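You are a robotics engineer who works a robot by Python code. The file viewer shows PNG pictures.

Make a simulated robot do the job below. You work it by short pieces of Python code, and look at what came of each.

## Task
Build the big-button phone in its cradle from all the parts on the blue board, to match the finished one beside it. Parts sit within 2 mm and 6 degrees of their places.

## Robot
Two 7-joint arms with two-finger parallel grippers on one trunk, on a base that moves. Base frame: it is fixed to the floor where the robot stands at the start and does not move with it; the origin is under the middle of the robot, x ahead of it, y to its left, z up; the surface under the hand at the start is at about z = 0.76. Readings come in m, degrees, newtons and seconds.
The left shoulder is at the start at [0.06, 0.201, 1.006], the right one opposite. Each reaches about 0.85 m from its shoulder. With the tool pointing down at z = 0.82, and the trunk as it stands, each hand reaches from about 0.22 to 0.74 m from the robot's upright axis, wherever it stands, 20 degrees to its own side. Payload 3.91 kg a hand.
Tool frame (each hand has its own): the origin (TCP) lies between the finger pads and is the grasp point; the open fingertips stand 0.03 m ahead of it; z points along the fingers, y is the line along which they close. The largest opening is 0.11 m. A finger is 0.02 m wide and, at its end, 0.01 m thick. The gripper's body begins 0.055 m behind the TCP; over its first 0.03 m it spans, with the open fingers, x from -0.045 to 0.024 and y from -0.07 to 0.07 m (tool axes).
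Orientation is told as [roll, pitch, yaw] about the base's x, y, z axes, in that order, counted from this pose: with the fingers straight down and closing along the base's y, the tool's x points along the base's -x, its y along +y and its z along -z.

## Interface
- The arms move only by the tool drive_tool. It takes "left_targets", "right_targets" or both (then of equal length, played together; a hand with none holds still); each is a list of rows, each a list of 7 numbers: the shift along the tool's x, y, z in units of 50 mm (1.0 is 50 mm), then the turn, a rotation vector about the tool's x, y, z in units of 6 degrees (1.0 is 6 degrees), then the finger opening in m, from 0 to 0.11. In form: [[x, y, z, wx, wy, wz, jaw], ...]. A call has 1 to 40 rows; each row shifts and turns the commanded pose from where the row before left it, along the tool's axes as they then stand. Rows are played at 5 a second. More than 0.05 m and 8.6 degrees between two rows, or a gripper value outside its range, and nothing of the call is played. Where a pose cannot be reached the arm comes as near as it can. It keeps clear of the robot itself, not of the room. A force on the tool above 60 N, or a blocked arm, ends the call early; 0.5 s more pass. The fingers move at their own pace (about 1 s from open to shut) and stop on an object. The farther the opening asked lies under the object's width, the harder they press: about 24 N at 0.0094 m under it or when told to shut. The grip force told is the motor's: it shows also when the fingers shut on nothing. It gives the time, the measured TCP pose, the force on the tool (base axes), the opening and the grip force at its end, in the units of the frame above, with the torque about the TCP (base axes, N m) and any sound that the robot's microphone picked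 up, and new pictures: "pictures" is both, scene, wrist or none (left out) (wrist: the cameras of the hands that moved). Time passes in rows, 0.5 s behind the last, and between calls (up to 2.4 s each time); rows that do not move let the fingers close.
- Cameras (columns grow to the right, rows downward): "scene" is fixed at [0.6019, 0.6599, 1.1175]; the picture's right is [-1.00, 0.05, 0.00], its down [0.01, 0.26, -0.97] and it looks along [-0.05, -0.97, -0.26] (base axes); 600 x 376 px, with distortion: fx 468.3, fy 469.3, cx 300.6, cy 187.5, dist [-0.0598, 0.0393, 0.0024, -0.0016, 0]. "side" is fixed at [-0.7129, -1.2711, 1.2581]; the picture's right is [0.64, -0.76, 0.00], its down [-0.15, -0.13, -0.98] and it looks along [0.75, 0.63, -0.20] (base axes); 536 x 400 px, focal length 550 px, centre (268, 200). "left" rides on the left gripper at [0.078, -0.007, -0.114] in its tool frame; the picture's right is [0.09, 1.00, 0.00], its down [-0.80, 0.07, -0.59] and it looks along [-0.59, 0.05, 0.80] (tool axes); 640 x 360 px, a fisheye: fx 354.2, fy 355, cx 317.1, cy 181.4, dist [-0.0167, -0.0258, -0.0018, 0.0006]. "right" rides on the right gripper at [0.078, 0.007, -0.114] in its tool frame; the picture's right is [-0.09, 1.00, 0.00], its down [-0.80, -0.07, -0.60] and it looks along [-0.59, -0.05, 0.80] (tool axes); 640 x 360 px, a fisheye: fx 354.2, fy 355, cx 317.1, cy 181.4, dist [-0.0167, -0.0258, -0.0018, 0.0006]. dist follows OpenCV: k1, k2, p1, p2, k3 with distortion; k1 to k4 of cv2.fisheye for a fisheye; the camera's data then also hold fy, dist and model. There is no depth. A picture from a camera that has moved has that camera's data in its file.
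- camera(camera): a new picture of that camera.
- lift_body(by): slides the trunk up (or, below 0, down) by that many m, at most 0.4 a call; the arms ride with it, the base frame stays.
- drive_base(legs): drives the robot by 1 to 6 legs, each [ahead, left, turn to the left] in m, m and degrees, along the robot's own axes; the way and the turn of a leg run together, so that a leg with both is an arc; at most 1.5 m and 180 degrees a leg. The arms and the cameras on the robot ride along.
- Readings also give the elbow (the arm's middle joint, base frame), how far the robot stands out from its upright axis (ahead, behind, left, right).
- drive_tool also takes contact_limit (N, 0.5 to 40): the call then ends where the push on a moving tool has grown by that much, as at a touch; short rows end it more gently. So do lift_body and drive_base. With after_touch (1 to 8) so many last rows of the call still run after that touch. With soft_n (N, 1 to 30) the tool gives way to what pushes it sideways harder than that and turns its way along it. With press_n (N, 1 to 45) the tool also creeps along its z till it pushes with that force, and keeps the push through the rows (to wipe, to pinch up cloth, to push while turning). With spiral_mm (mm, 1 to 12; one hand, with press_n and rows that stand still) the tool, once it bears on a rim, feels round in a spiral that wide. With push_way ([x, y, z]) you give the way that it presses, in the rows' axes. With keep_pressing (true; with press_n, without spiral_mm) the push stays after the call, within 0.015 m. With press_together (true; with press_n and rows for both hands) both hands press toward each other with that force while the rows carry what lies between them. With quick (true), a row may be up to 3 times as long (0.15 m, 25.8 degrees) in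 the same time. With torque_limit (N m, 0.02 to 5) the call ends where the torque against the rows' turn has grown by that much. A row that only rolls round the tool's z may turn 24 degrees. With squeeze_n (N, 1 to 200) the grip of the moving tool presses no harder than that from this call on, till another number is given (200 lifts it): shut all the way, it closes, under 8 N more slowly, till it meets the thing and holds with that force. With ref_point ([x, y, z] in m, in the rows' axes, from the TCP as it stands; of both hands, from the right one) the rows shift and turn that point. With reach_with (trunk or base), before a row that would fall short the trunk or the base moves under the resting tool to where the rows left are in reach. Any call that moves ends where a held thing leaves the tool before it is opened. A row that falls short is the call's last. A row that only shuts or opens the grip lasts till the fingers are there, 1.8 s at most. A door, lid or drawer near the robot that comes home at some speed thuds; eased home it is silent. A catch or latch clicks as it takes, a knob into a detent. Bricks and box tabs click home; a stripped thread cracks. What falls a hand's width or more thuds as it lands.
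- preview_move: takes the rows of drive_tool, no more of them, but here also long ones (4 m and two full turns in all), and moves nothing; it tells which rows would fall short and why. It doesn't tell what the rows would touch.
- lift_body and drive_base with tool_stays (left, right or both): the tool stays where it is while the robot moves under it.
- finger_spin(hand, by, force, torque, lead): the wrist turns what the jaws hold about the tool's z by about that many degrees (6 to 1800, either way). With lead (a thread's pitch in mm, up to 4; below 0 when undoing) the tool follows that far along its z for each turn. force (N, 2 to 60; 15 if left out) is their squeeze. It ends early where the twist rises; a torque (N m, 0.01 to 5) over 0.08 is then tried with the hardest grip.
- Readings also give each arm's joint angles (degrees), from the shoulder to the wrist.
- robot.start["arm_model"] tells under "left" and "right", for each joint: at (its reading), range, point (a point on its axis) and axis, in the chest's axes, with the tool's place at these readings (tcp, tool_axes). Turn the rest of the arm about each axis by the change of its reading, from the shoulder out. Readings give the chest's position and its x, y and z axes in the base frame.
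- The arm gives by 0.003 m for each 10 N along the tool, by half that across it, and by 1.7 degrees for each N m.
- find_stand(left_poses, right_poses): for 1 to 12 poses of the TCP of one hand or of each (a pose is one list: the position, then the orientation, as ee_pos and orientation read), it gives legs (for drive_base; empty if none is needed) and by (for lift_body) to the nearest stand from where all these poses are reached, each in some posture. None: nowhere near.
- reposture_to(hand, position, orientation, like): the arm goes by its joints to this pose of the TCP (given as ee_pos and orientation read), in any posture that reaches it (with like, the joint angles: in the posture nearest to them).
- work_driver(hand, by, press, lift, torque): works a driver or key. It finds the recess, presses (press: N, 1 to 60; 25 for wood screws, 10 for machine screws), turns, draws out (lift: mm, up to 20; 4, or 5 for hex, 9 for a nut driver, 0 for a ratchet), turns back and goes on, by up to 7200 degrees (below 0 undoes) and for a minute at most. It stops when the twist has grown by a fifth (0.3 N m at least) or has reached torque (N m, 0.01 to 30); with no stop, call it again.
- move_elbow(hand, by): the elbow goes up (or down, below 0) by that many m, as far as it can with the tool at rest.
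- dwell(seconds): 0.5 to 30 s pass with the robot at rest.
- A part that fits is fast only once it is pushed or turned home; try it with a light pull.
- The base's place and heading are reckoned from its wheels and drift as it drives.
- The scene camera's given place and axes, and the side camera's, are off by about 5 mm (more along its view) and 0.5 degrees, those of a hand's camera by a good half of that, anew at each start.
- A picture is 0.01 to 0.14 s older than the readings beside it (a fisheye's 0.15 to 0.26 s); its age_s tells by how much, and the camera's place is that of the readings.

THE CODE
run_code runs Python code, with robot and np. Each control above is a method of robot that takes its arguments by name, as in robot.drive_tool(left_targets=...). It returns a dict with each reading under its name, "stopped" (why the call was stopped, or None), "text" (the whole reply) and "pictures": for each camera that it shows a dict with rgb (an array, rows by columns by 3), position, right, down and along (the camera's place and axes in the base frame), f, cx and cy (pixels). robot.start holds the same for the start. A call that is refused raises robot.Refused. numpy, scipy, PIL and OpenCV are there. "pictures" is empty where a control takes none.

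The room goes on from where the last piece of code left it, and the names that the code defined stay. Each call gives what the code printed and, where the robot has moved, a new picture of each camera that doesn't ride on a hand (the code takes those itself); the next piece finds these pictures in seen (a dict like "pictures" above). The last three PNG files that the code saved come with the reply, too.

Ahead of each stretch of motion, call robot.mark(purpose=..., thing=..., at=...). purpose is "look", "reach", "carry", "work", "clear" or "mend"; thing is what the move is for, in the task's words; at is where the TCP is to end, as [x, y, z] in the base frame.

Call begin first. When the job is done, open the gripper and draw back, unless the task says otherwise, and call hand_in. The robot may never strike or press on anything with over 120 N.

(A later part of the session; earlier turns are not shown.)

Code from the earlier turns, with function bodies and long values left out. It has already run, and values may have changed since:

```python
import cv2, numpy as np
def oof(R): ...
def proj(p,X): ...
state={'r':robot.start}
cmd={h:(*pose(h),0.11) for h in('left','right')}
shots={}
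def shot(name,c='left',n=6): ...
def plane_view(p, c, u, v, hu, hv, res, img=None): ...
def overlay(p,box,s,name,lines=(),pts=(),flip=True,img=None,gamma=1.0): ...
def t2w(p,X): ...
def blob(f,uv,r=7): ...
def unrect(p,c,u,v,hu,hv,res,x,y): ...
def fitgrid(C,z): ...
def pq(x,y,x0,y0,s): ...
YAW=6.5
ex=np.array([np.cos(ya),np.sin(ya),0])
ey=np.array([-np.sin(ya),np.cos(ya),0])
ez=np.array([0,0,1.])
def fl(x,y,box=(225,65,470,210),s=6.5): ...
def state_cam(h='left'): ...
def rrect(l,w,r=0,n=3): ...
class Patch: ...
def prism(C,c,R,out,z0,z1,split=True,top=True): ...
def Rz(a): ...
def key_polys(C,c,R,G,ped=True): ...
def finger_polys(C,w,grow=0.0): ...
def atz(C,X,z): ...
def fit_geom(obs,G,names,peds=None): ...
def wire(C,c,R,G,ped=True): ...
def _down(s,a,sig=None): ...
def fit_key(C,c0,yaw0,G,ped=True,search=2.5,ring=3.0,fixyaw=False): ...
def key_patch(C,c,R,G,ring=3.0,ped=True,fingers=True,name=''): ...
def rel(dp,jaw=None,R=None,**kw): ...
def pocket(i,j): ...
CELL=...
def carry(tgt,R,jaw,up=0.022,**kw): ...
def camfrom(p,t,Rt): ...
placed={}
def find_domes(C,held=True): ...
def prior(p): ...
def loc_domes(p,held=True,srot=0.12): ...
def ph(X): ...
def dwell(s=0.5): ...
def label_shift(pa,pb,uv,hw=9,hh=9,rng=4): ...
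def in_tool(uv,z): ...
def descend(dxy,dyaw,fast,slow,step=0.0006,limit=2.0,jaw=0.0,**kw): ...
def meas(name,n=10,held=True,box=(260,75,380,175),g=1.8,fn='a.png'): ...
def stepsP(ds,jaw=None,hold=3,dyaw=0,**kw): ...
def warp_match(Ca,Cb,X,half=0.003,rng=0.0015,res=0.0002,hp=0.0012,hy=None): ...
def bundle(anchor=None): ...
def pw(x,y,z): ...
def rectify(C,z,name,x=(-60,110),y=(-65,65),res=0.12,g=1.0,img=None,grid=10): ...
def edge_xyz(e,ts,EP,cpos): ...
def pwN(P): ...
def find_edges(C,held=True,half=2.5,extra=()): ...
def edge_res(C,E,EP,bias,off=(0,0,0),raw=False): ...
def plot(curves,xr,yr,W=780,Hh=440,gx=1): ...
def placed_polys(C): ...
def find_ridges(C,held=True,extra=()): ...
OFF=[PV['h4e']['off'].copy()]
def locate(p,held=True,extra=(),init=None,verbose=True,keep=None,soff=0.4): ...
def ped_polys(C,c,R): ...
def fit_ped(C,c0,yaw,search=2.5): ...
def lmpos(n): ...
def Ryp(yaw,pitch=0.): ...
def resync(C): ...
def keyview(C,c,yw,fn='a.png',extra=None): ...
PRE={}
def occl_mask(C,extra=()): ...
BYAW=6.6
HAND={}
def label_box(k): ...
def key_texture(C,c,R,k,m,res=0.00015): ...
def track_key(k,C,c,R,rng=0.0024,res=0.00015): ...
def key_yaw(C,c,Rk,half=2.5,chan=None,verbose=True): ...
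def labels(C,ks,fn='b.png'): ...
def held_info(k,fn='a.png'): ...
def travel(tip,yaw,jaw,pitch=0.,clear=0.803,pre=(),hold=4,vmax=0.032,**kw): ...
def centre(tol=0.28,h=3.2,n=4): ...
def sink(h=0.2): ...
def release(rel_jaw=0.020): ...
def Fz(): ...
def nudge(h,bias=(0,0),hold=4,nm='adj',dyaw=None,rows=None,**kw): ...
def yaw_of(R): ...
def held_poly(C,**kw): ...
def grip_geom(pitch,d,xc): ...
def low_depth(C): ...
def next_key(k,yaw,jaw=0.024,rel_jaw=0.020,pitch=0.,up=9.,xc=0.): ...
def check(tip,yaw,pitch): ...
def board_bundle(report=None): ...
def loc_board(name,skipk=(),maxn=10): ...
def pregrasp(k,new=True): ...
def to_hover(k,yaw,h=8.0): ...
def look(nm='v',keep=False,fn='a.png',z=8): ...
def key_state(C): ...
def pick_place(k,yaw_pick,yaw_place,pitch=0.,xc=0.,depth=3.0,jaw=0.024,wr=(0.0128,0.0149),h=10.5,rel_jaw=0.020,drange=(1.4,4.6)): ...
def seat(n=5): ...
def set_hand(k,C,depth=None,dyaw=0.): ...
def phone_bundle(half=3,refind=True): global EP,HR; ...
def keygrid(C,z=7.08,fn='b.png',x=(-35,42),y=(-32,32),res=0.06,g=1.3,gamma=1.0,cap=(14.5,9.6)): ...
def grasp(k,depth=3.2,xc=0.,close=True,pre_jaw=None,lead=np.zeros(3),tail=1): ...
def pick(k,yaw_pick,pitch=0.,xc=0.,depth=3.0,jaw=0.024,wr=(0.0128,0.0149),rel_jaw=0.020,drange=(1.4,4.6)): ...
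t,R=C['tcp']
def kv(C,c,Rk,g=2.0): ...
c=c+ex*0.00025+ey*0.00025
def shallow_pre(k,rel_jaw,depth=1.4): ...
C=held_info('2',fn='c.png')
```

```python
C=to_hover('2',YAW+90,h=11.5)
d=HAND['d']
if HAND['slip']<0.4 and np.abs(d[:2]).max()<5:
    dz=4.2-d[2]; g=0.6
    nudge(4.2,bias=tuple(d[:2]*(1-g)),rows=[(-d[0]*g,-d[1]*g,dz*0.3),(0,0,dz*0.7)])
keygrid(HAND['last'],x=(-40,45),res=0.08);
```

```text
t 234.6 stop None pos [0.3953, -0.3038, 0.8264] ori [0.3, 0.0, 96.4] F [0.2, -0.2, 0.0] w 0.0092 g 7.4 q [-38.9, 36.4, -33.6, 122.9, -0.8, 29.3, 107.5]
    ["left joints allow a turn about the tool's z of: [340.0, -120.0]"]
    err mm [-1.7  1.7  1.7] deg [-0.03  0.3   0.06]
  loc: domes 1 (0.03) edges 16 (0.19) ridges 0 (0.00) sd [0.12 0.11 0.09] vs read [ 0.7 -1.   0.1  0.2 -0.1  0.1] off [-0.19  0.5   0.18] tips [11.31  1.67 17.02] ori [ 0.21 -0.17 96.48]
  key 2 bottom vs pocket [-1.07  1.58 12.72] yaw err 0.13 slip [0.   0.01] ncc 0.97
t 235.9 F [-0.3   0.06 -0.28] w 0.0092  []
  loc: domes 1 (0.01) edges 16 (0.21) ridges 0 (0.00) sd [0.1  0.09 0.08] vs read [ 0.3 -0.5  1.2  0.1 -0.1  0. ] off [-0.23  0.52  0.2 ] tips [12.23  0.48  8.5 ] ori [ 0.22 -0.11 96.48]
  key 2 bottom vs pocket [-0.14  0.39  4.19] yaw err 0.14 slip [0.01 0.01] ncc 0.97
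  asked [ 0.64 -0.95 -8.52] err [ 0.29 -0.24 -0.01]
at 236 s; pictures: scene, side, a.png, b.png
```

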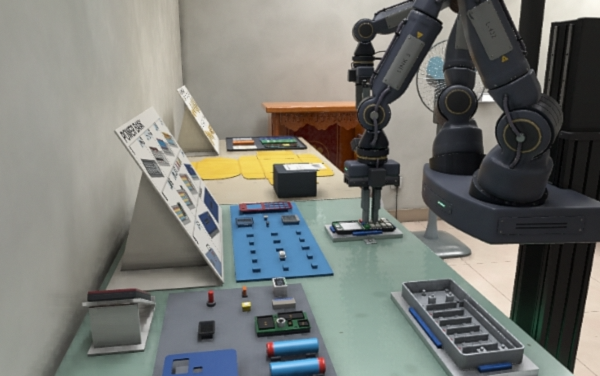

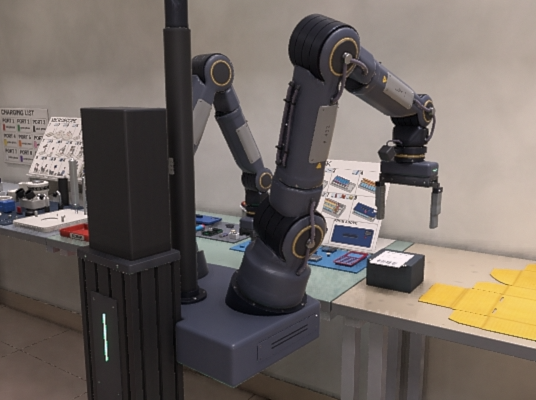

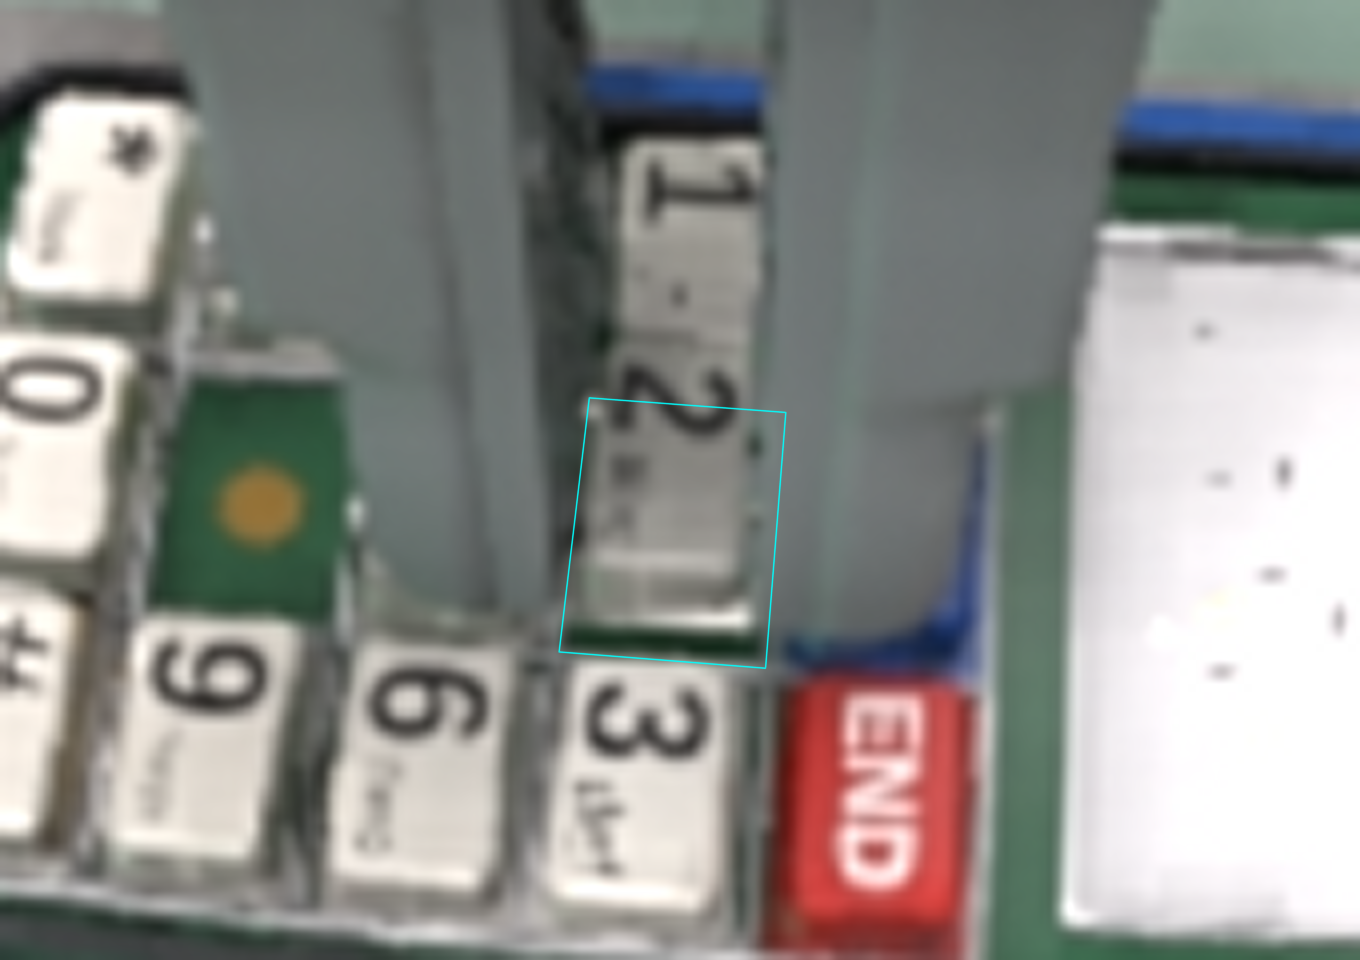

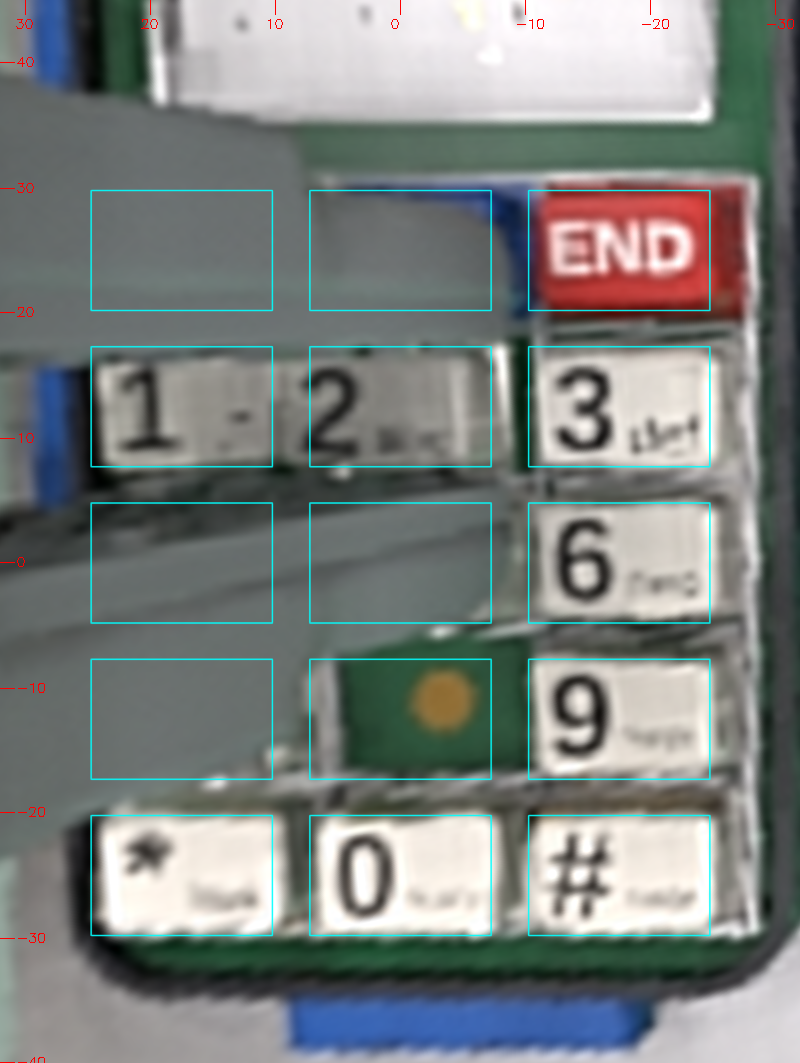

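```python
nudge(2.3,bias=(0.0,0.05))
keygrid(HAND['last'],z=6.4,x=(-40,45),res=0.08);
```

```text
t 237.0 F [-0.15  0.14  0.75] w 0.0092  []
  loc: domes 1 (0.04) edges 16 (0.19) ridges 0 (0.00) sd [0.09 0.08 0.08] vs read [-0.6 -1.   0.7  0.1 -0.   0.1] off [-0.22  0.54  0.19] tips [12.25  0.11  6.2 ] ori [ 0.17 -0.14 96.46]
  key 2 bottom vs pocket [-0.12  0.02  1.89] yaw err 0.12 slip [0.01 0.01] ncc 0.98
  asked [ 0.14 -0.34 -1.89] err [-0.12 -0.03 -0.41]
at 237 s; pictures: scene, side, a.png, b.png
```

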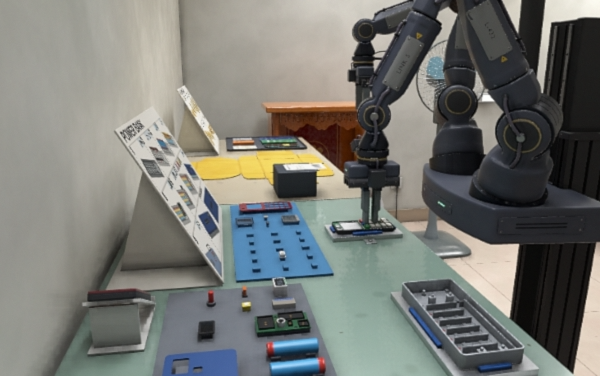

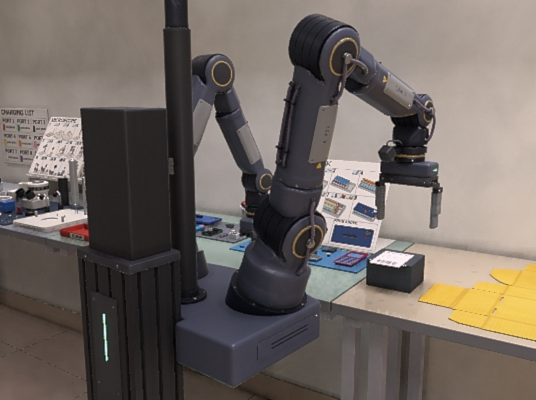

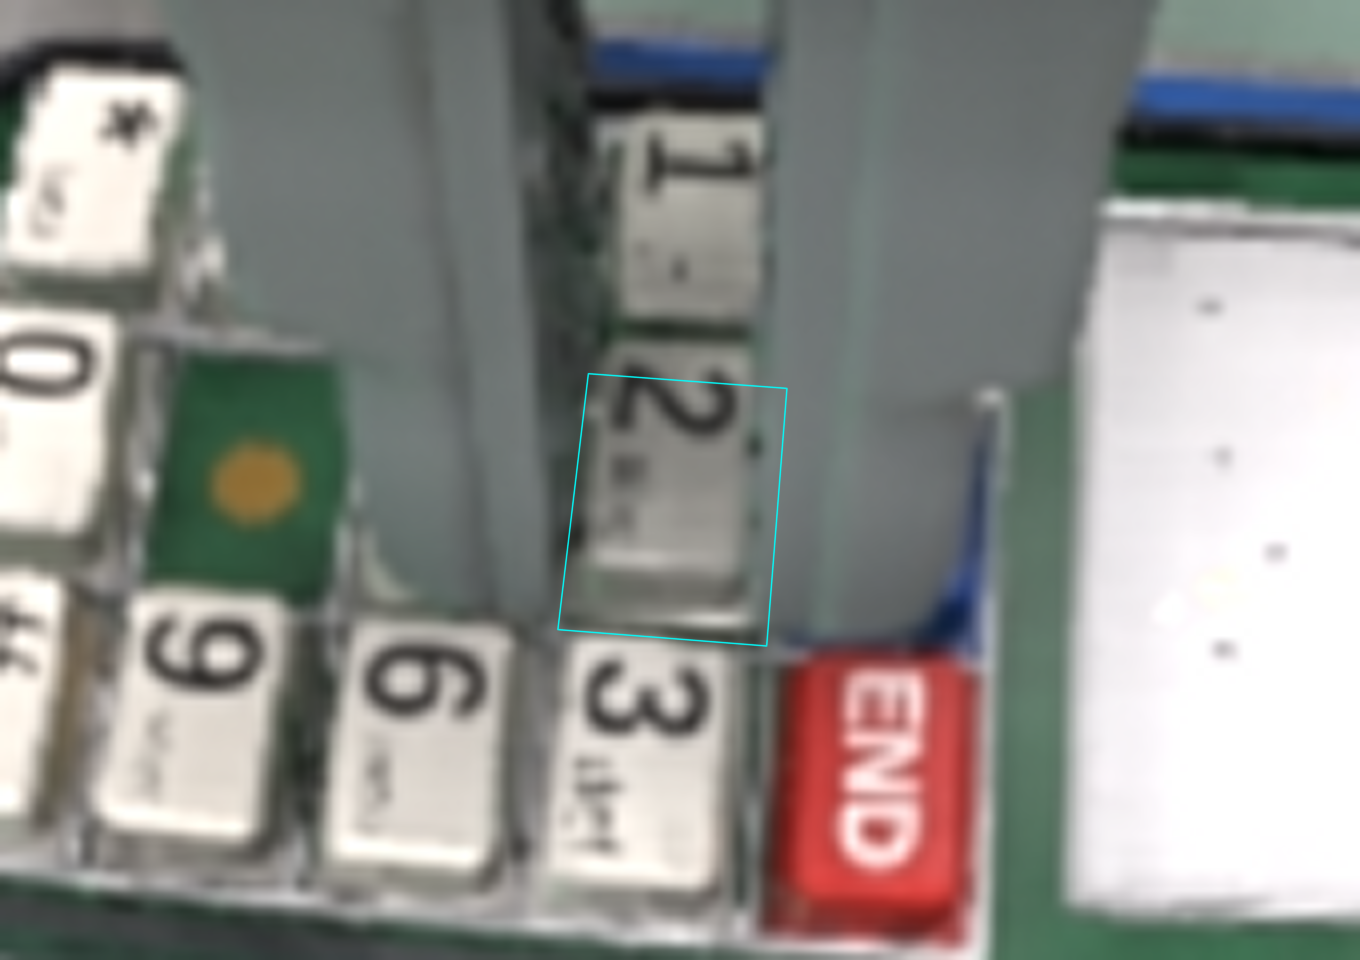

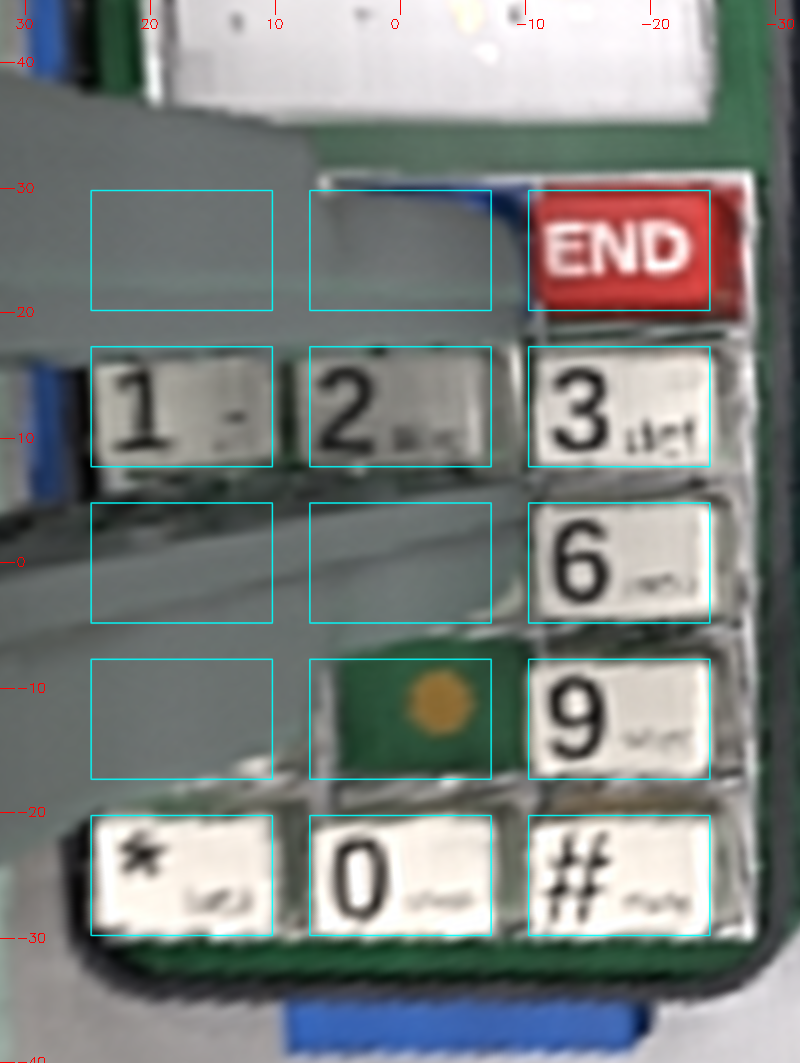

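```python
def drop(k,jaw=0.0135,up=7):
    robot.mark(purpose='clear',thing='key '+k,at=list(cmd['left'][0]+ez*up/1e3))
    stepsP([(0,0,0,jaw),(0,0,2,jaw),(0,0,up-2,0.020)],hold=4,quiet=True); placed[k]=1; HAND['k']=None
    C=locate(shot('rel'+k,n=12),held=False); return C
C=drop('2'); keygrid(C,z=6.4,x=(-40,45),res=0.08); overlay(C,(240,60,400,190),8,'a.png',img=C['f32']*1.2);
```

```text
loc: domes 0 (0.00) edges 16 (0.18) ridges 0 (0.00) sd [0.11 0.1  0.1 ] vs read [-0.7 -0.9 -0.2  0.1 -0.  -0.1] off [0.26 0.56 0.12] tips [12.37 -0.36 13.  ] ori [ 0.12 -0.18 96.14]
at 239 s; pictures: scene, side, b.png, a.png
```

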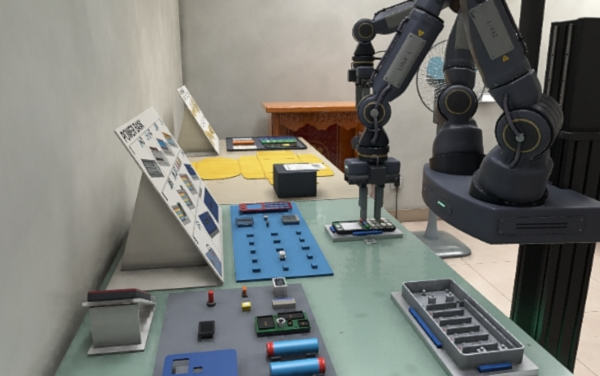

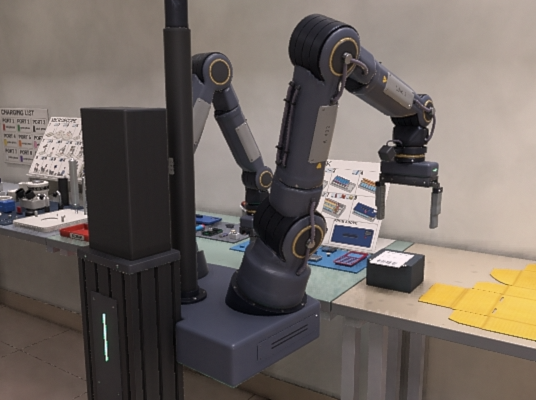

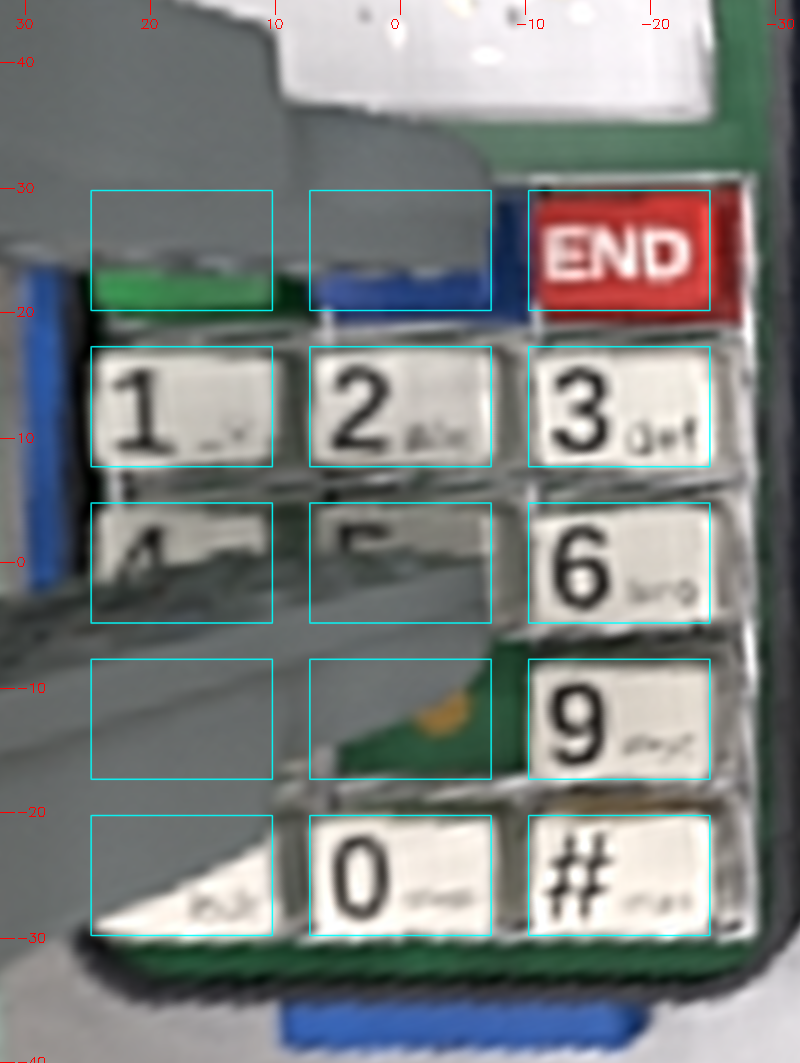

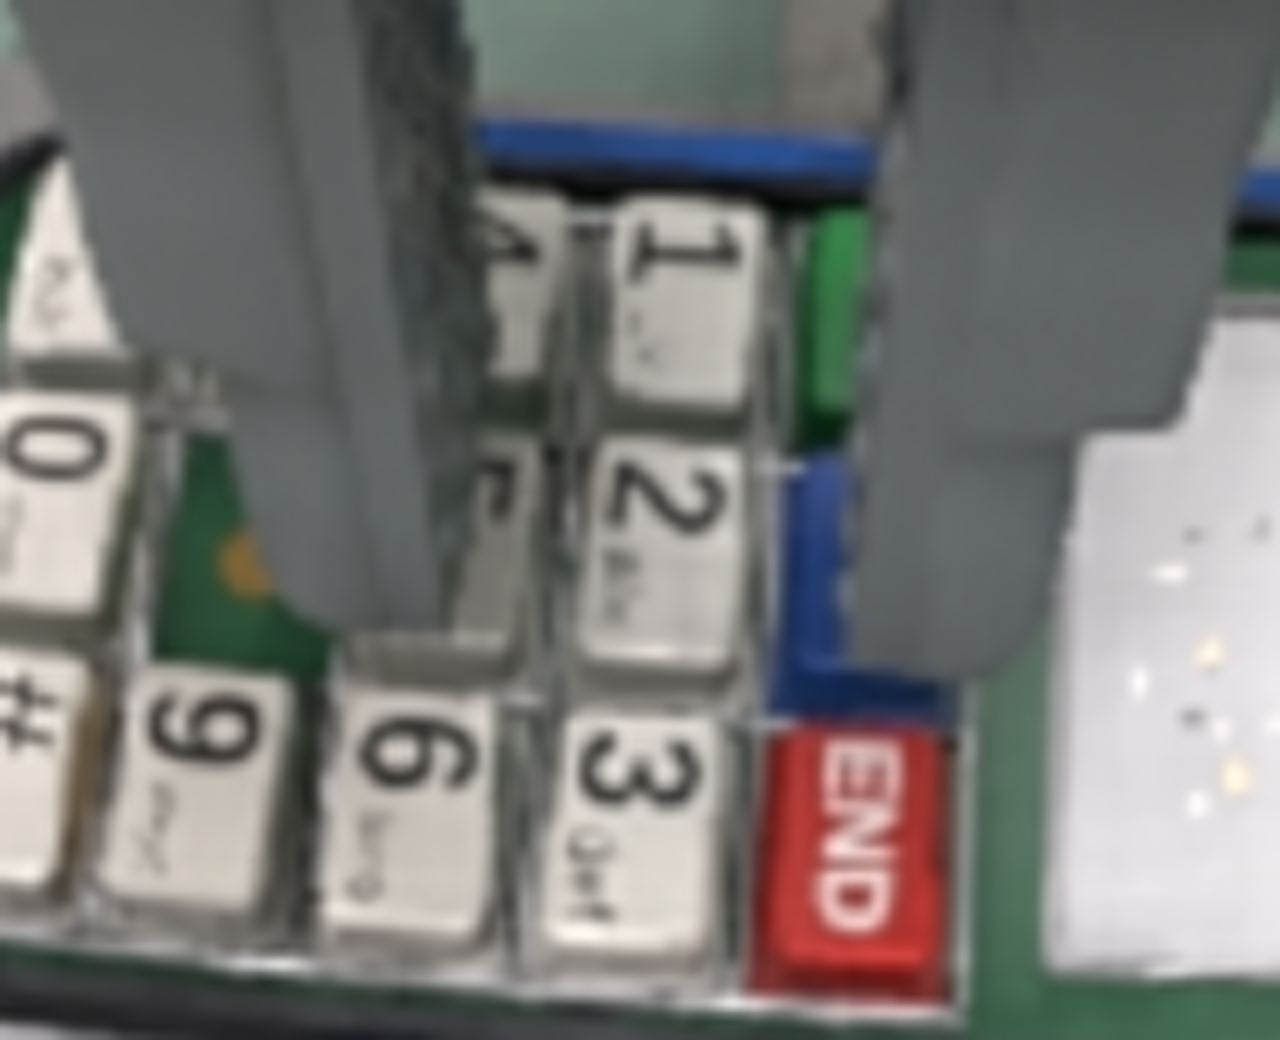

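```python
if shallow_pre('8',0.020,depth=1.2):
    shot('pre8b',n=12); C=loc_board('pre8b'); resync(C); dep=low_depth(C); rt=((PRE['8'][1]-t2w(C,[0,0,.03])[0])@np.array([ex,ey,ez]).T*1e3); print('depth',dep,'key rel tips',rt.round(2),oof(C['tcp'][1]))
    if 1.25<dep<2.2 and abs(rt[0])<1.8 and abs(rt[1])<2.5:
        stepsP([(0,0,0,0.0),(0,0,0,0.0)],hold=0); C=held_info('8',fn='c.png'); print(state['r']['left_width'],state['r']['left_contact_force'])
```

```text
t 242.3 stop None pos [0.5933, -0.1593, 0.8144] ori [0.2, 0.0, 96.3] F [0.1, 1.0, -0.2] w 0.0201 g 0.1 q [-7.8, 51.5, -28.6, 77.1, 3.0, 51.5, 84.4]
    ["left joints allow a turn about the tool's z of: [290.0, -120.0]"]
    err mm [ 2.3 -0.4 -1.9] deg [-0.02  0.2  -0.3 ]
  board: ['8', 'p1', 'pMENU', 'p2', 'pEND', 'p3'] worst px 0.2 vs read [-0.8 -0.9  1.3 -0.   0.  -0. ] mean [-0. -1.  1.] sd [0.32 0.31 0.22] dzp 6.84
  key 8 rel tips (phone axes) [-1.36  1.11 -5.37] yaws [7.9 7.1 6.  7.1 6.4 7.3 7.4 6.5 5.8] tool [ 0.23 -0.   96.21] fit 11.1
  e [-1.47  0.95  1.63]
t 243.6 stop None pos [0.5926, -0.1593, 0.807] ori [0.2, 0.0, 96.7] F [-0.5, -0.3, -0.1] w 0.0201 g 0.1 q [-7.5, 52.1, -28.6, 77.4, 3.2, 50.5, 84.7]
    ["left joints allow a turn about the tool's z of: [290.0, -120.0]"]
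    err mm [ 1.   0.6 -1.1] deg [-0.02  0.2  -0.29]
  board: ['8', 'p1', 'pMENU', 'p2', 'pEND', 'p3'] worst px 0.8 vs read [-1.3 -0.9  0.9 -0.  -0.  -0. ] mean [-0. -1.  1.] sd [0.32 0.31 0.2 ] dzp 6.84
depth 1.958123301119996 key rel tips [-0.01  1.16  1.95] [ 0.1978 -0.0495 96.6757]
t 245.2 stop None pos [0.5913, -0.1608, 0.8071] ori [0.0, 0.0, 96.7] F [-0.4, 0.1, 0.2] w 0.009 g 7.2 q [-7.5, 51.9, -28.6, 77.8, 3.2, 50.2, 84.7]
    ["left joints allow a turn about the tool's z of: [290.0, -120.0]"]
    err mm [ 0.3 -0.2 -1. ] deg [ 0.    0.   -0.29]
  board: ['pMENU', 'p2', 'pEND', 'p3', 'p#'] worst px 0.1 vs read [-0.8  0.   1.3 -0.   0.  -0. ] mean [-0.1 -0.9  1. ] sd [0.32 0.31 0.19] dzp 6.84
  in hand: top centre [-1.03 -0.05 28.52] raw y 0.05 depth 1.48 corners along [-10.8   8.8] ncc 0.95 moved [-0.4   0.45  0.  ] yaw 96.69
0.009 [-0.4, 0.1, 0.2]
at 245 s; pictures: scene, side, a.png, c.png
```

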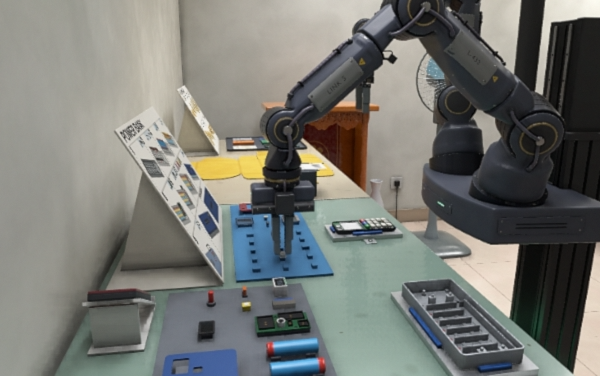

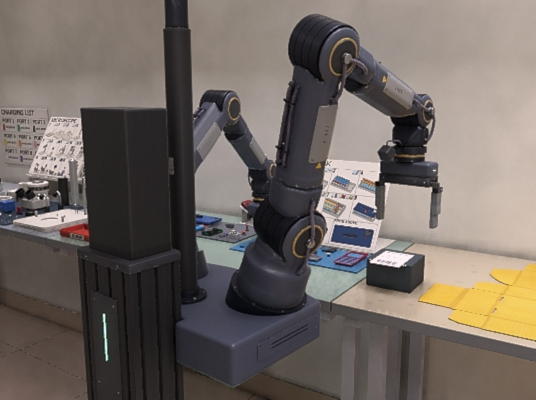

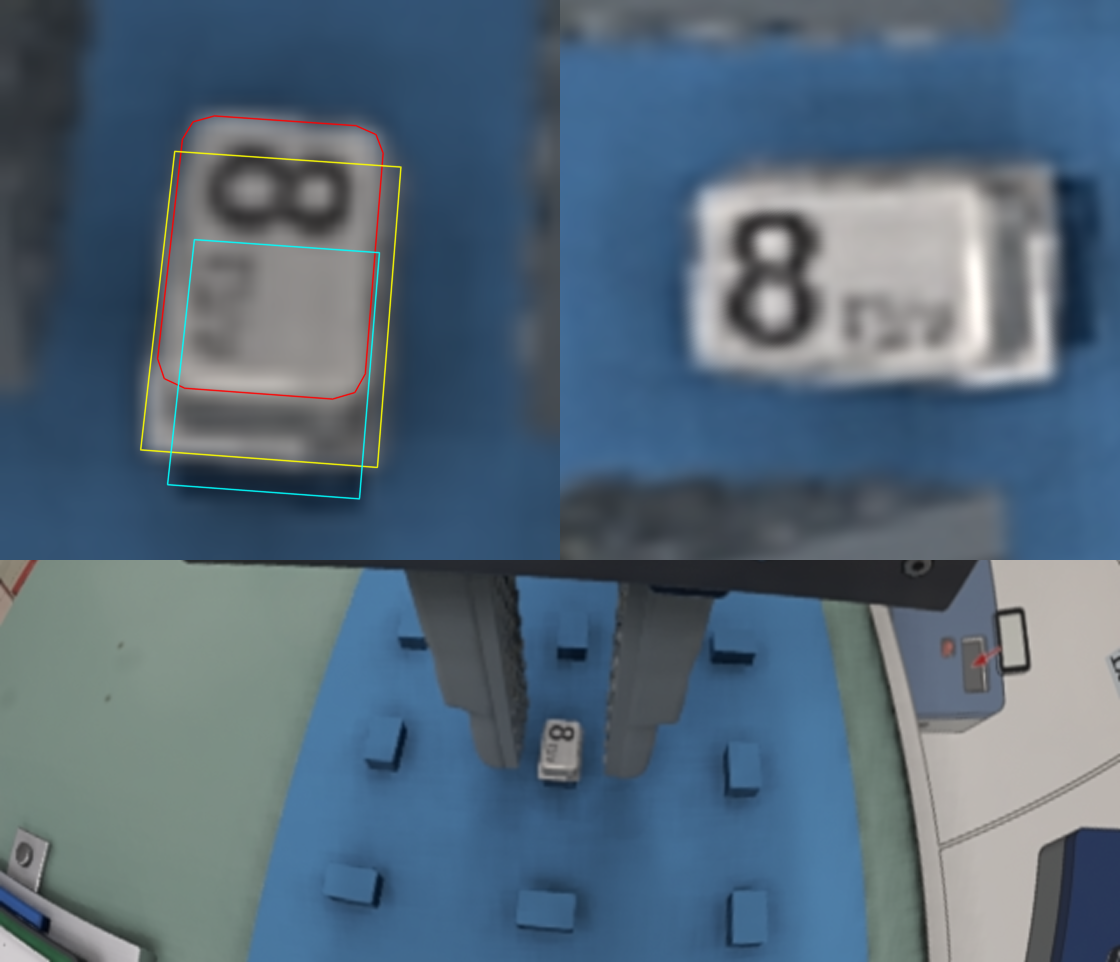

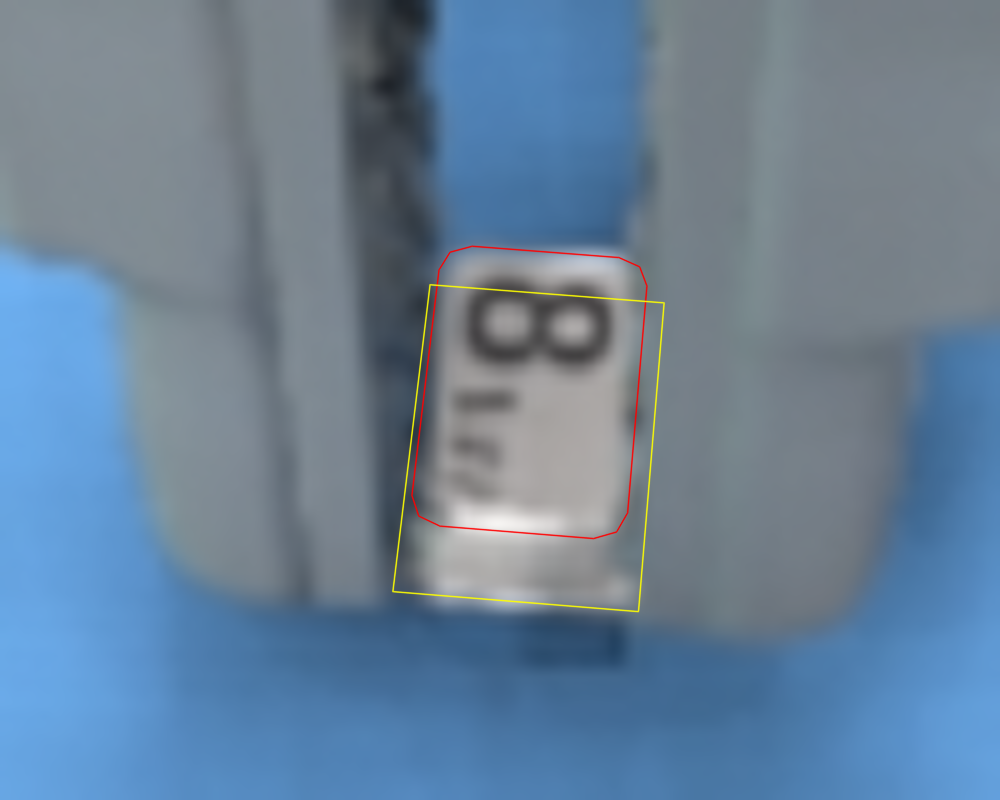

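```python
A,B=shots['pre8b'],shots['cl8']
ga=A['f32'].mean(2).astype(np.float32); gb=B['f32'].mean(2).astype(np.float32)
Ca=board_bundle('pre8b'); Cb=board_bundle('cl8')
for k in CELL:
    if k=='8': continue
    u,v=proj(Ca,lmpos('p'+k))[0]
    if 20<u<620 and 14<v<195 and not 275<u<365 or 275<u<365 and 14<v<80:
        u,v=int(u),int(v); r=cv2.matchTemplate(gb[v-14:v+14,u-19:u+19],ga[v-11:v+11,u-16:u+16],cv2.TM_CCOEFF_NORMED); i,j=np.unravel_index(r[1:-1,1:-1].argmax(),(5,5)); i+=1;j+=1
        sub=lambda a,b,c:0.5*(a-c)/(a-2*b+c)
        print(k,(u,v),np.round([j+sub(*r[i,j-1:j+2])-3,i+sub(*r[i-1:i+2,j])-3],2),round(float(r.max()),3),'model',(proj(Cb,lmpos('p'+k))-proj(Ca,lmpos('p'+k)))[0].round(2))
print(low_depth(Ca),low_depth(Cb),(Cb['tcp'][0]-Ca['tcp'][0])*1e3)
```

```text
board: ['8', 'p1', 'pMENU', 'p2', 'pEND', 'p3'] worst px 0.8 vs read [-1.3 -0.9  0.9 -0.  -0.  -0. ] mean [-0.1 -0.9  1. ] sd [0.32 0.31 0.2 ] dzp 6.84
  board: ['pMENU', 'p2', 'pEND', 'p3', 'p#'] worst px 0.1 vs read [-0.8  0.   1.3 -0.   0.  -0. ] mean [-0.1 -0.9  1. ] sd [0.32 0.31 0.19] dzp 6.84
MENU (207, 117) [-0.27 -0.47] 0.983 model [-0.31 -1.81]
END (204, 27) [-0.21 -0.52] 0.993 model [-0.19 -1.7 ]
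2 (421, 134) [-0.29 -1.87] 0.985 model [-0.4  -1.41]
3 (442, 49) [-0.76 -1.62] 0.977 model [-0.51 -1.56]
5 (326, 32) [-0.8  -1.88] 0.975 model [-0.56 -1.7 ]
# (214, 190) [-0.5  -1.74] 0.987 model [-0.38 -1.66]
1.9458776341872985 1.4831500503054151 [-0.4923  0.5894  0.4578]
at 245 s; pictures: none, as the robot has not moved
```

```python
OFF[0]=np.array([-0.22,0.54,0.19])
C=to_hover('8',YAW+90,h=11.5)
d=HAND['d']
if HAND['slip']<0.4 and np.abs(d[:2]).max()<5:
    dz=4.0-d[2]; g=0.65
    nudge(4.0,bias=tuple(d[:2]*(1-g)),rows=[(-d[0]*g,-d[1]*g,dz*0.3),(0,0,dz*0.7)])
keygrid(HAND['last'],z=6.4,x=(-40,45),res=0.08);
```

```text
t 248.7 stop None pos [0.3706, -0.3069, 0.8249] ori [-0.1, 0.3, 96.3] F [0.4, 0.2, 0.5] w 0.009 g 7.4 q [-41.2, 34.7, -33.6, 127.9, -2.1, 26.3, 110.3]
    ["left joints allow a turn about the tool's z of: [340.0, -120.0]"]
    err mm [-1.7  2.6 -0.3] deg [-0.29 -0.13 -0.29]
  loc: domes 0 (0.00) edges 15 (0.16) ridges 0 (0.00) sd [0.16 0.12 0.26] vs read [ 0.9 -2.   0.1  0.1  0.2 -0.1] off [0.38 0.53 0.12] tips [-13.56  -0.96  16.6 ] ori [ 0.12  0.11 96.17]
  key 8 bottom vs pocket [-1.01  0.1  11.78] yaw err -0.42 slip [0.   0.04] ncc 0.94
t 250.0 F [-0.01  0.05 -0.25] w 0.009  []
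  loc: domes 0 (0.00) edges 15 (0.17) ridges 0 (0.00) sd [0.1  0.1  0.18] vs read [-0.  -1.2  0.9  0.1 -0.  -0. ] off [0.28 0.54 0.14] tips [-11.38  -1.42   8.65] ori [-0.1   0.18 96.22]
  key 8 bottom vs pocket [ 1.19 -0.39  3.83] yaw err -0.37 slip [0.01 0.02] ncc 0.95
  asked [ 0.66 -0.07 -7.78] err [ 1.55 -0.42 -0.17]
at 250 s; pictures: scene, side, a.png, b.png
```

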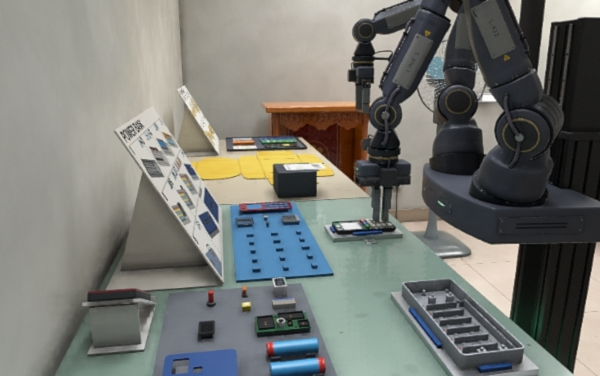

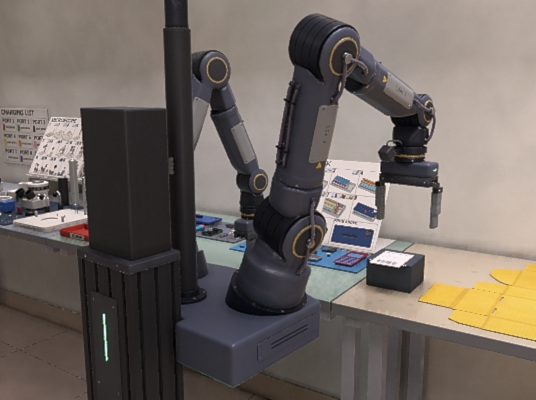

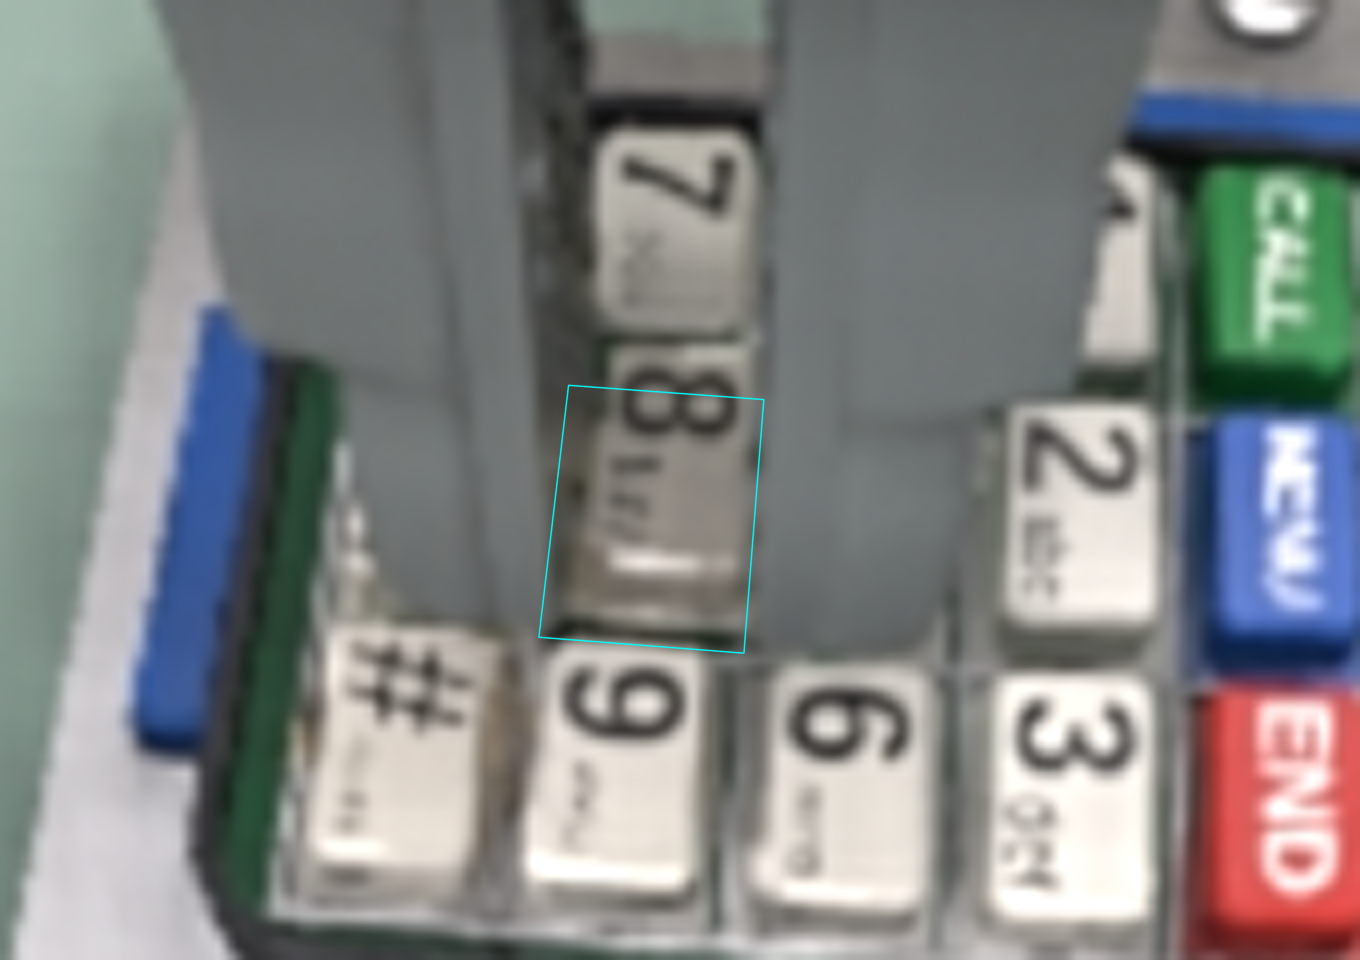

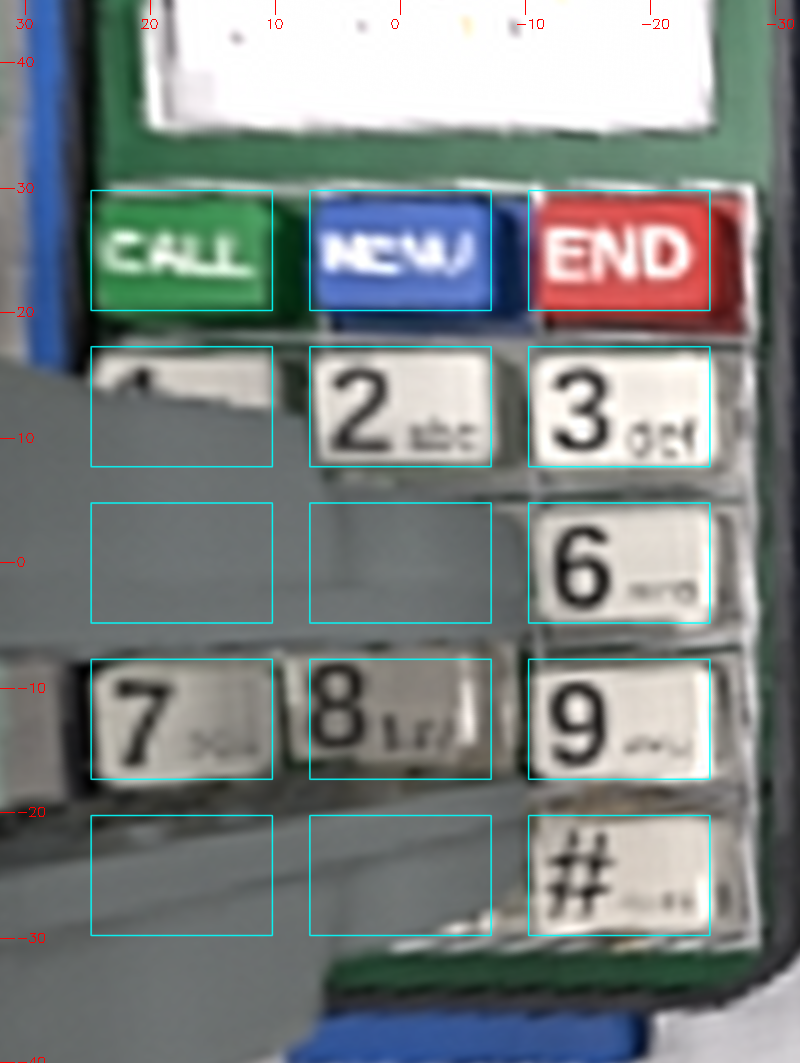

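```python
print([k for k in shots][-14:])
sv=OFF[0].copy(); pl=dict(placed); hk=dict(HAND)
names=[k for k in shots]; nref=names[names.index('rel2')-1]; print(nref)
# reference view: key 2 held, dome of pocket 8 visible
placed.pop('2',None); HAND['k']='2'; OFF[0]=np.array([-0.22,0.54,0.19])
CREF=locate(shots[nref]); placed.update(pl); HAND.update(hk); OFF[0]=sv
def lab_shift(C,ks,Cr=None,z=6.4,verbose=True):
    Cr=CREF if Cr is None else Cr; out=[]; res=0.0001; n=15
    for k in ks:
        c=pocket(*CELL[k])+ez*z/1e3
        A=plane_view(Cr,c,-ey,ex,0.0062,0.0042,res).astype(np.float32).mean(2)[:84,:124]; B=plane_view(C,c,-ey,ex,0.0062+n*res,0.0042+n*res,res).astype(np.float32).mean(2)[:84+2*n,:124+2*n]
        r=cv2.matchTemplate(B,A,cv2.TM_CCOEFF_NORMED); i,j=np.unravel_index(r[1:-1,1:-1].argmax(),(r.shape[0]-2,r.shape[1]-2)); i+=1;j+=1
        sub=lambda a,b,c:0.5*(a-c)/(a-2*b+c)
        out.append([-(i+sub(*r[i-1:i+2,j])-n)*0.1,-(j+sub(*r[i,j-1:j+2])-n)*0.1,r.max()])
    out=np.array(out)
    if verbose: print('  labels',{k:o.round(2).tolist() for k,o in zip(ks,out)},'mean',out[:,:2].mean(0).round(2))
    return out[:,:2].mean(0)
sft=lab_shift(HAND['last'],['END','3','6','9','#']); print(HAND['d'][:2]-sft)
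```

```text
['adj_64', 'adj_65', 'pre2', 'pre2b', 'cl2', 'hov2_66', 'adj_67', 'adj_68', 'rel2', 'pre8', 'pre8b', 'cl8', 'hov8_69', 'adj_70']
adj_68
  loc: domes 1 (0.04) edges 16 (0.19) ridges 0 (0.00) sd [0.09 0.08 0.08] vs read [-0.6 -1.   0.7  0.1 -0.   0.1] off [-0.22  0.54  0.19] tips [12.25  0.11  6.2 ] ori [ 0.17 -0.14 96.46]
  labels {'END': [-0.48, -0.01, 0.97], '3': [-0.01, -0.08, 0.95], '6': [-0.44, -0.11, 0.97], '9': [-0.48, -0.13, 0.97], '#': [0.09, -0.18, 0.89]} mean [-0.26 -0.1 ]
[ 1.4573 -0.2828]
at 250 s; pictures: none, as the robot has not moved
```

```python
nudge(2.0,bias=(sft[0]+0.1,sft[1]))
sft=lab_shift(HAND['last'],['END','3','6','9','#']); print('true d',HAND['d'][:2]-sft)
keygrid(HAND['last'],z=6.4,x=(-40,45),res=0.08);
```

```text
t 251.1 F [-0.24 -0.15  0.02] w 0.009  []
  loc: domes 0 (0.00) edges 15 (0.20) ridges 0 (0.00) sd [0.1  0.1  0.18] vs read [ 0.2 -0.3  0.   0.1 -0.  -0.1] off [0.28 0.54 0.14] tips [-12.51  -0.18   6.54] ori [-0.11  0.16 96.24]
  key 8 bottom vs pocket [0.06 0.91 1.72] yaw err -0.35 slip [0.   0.08] ncc 0.95
  asked [-1.36  0.28 -1.83] err [ 0.23  1.01 -0.28]
  labels {'END': [-0.54, -0.07, 0.94], '3': [0.02, -0.09, 0.95], '6': [-0.47, -0.12, 0.97], '9': [-0.49, -0.15, 0.98], '#': [0.08, -0.15, 0.92]} mean [-0.28 -0.12]
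true d [0.3442 1.0271]
at 251 s; pictures: scene, side, a.png, b.png
```

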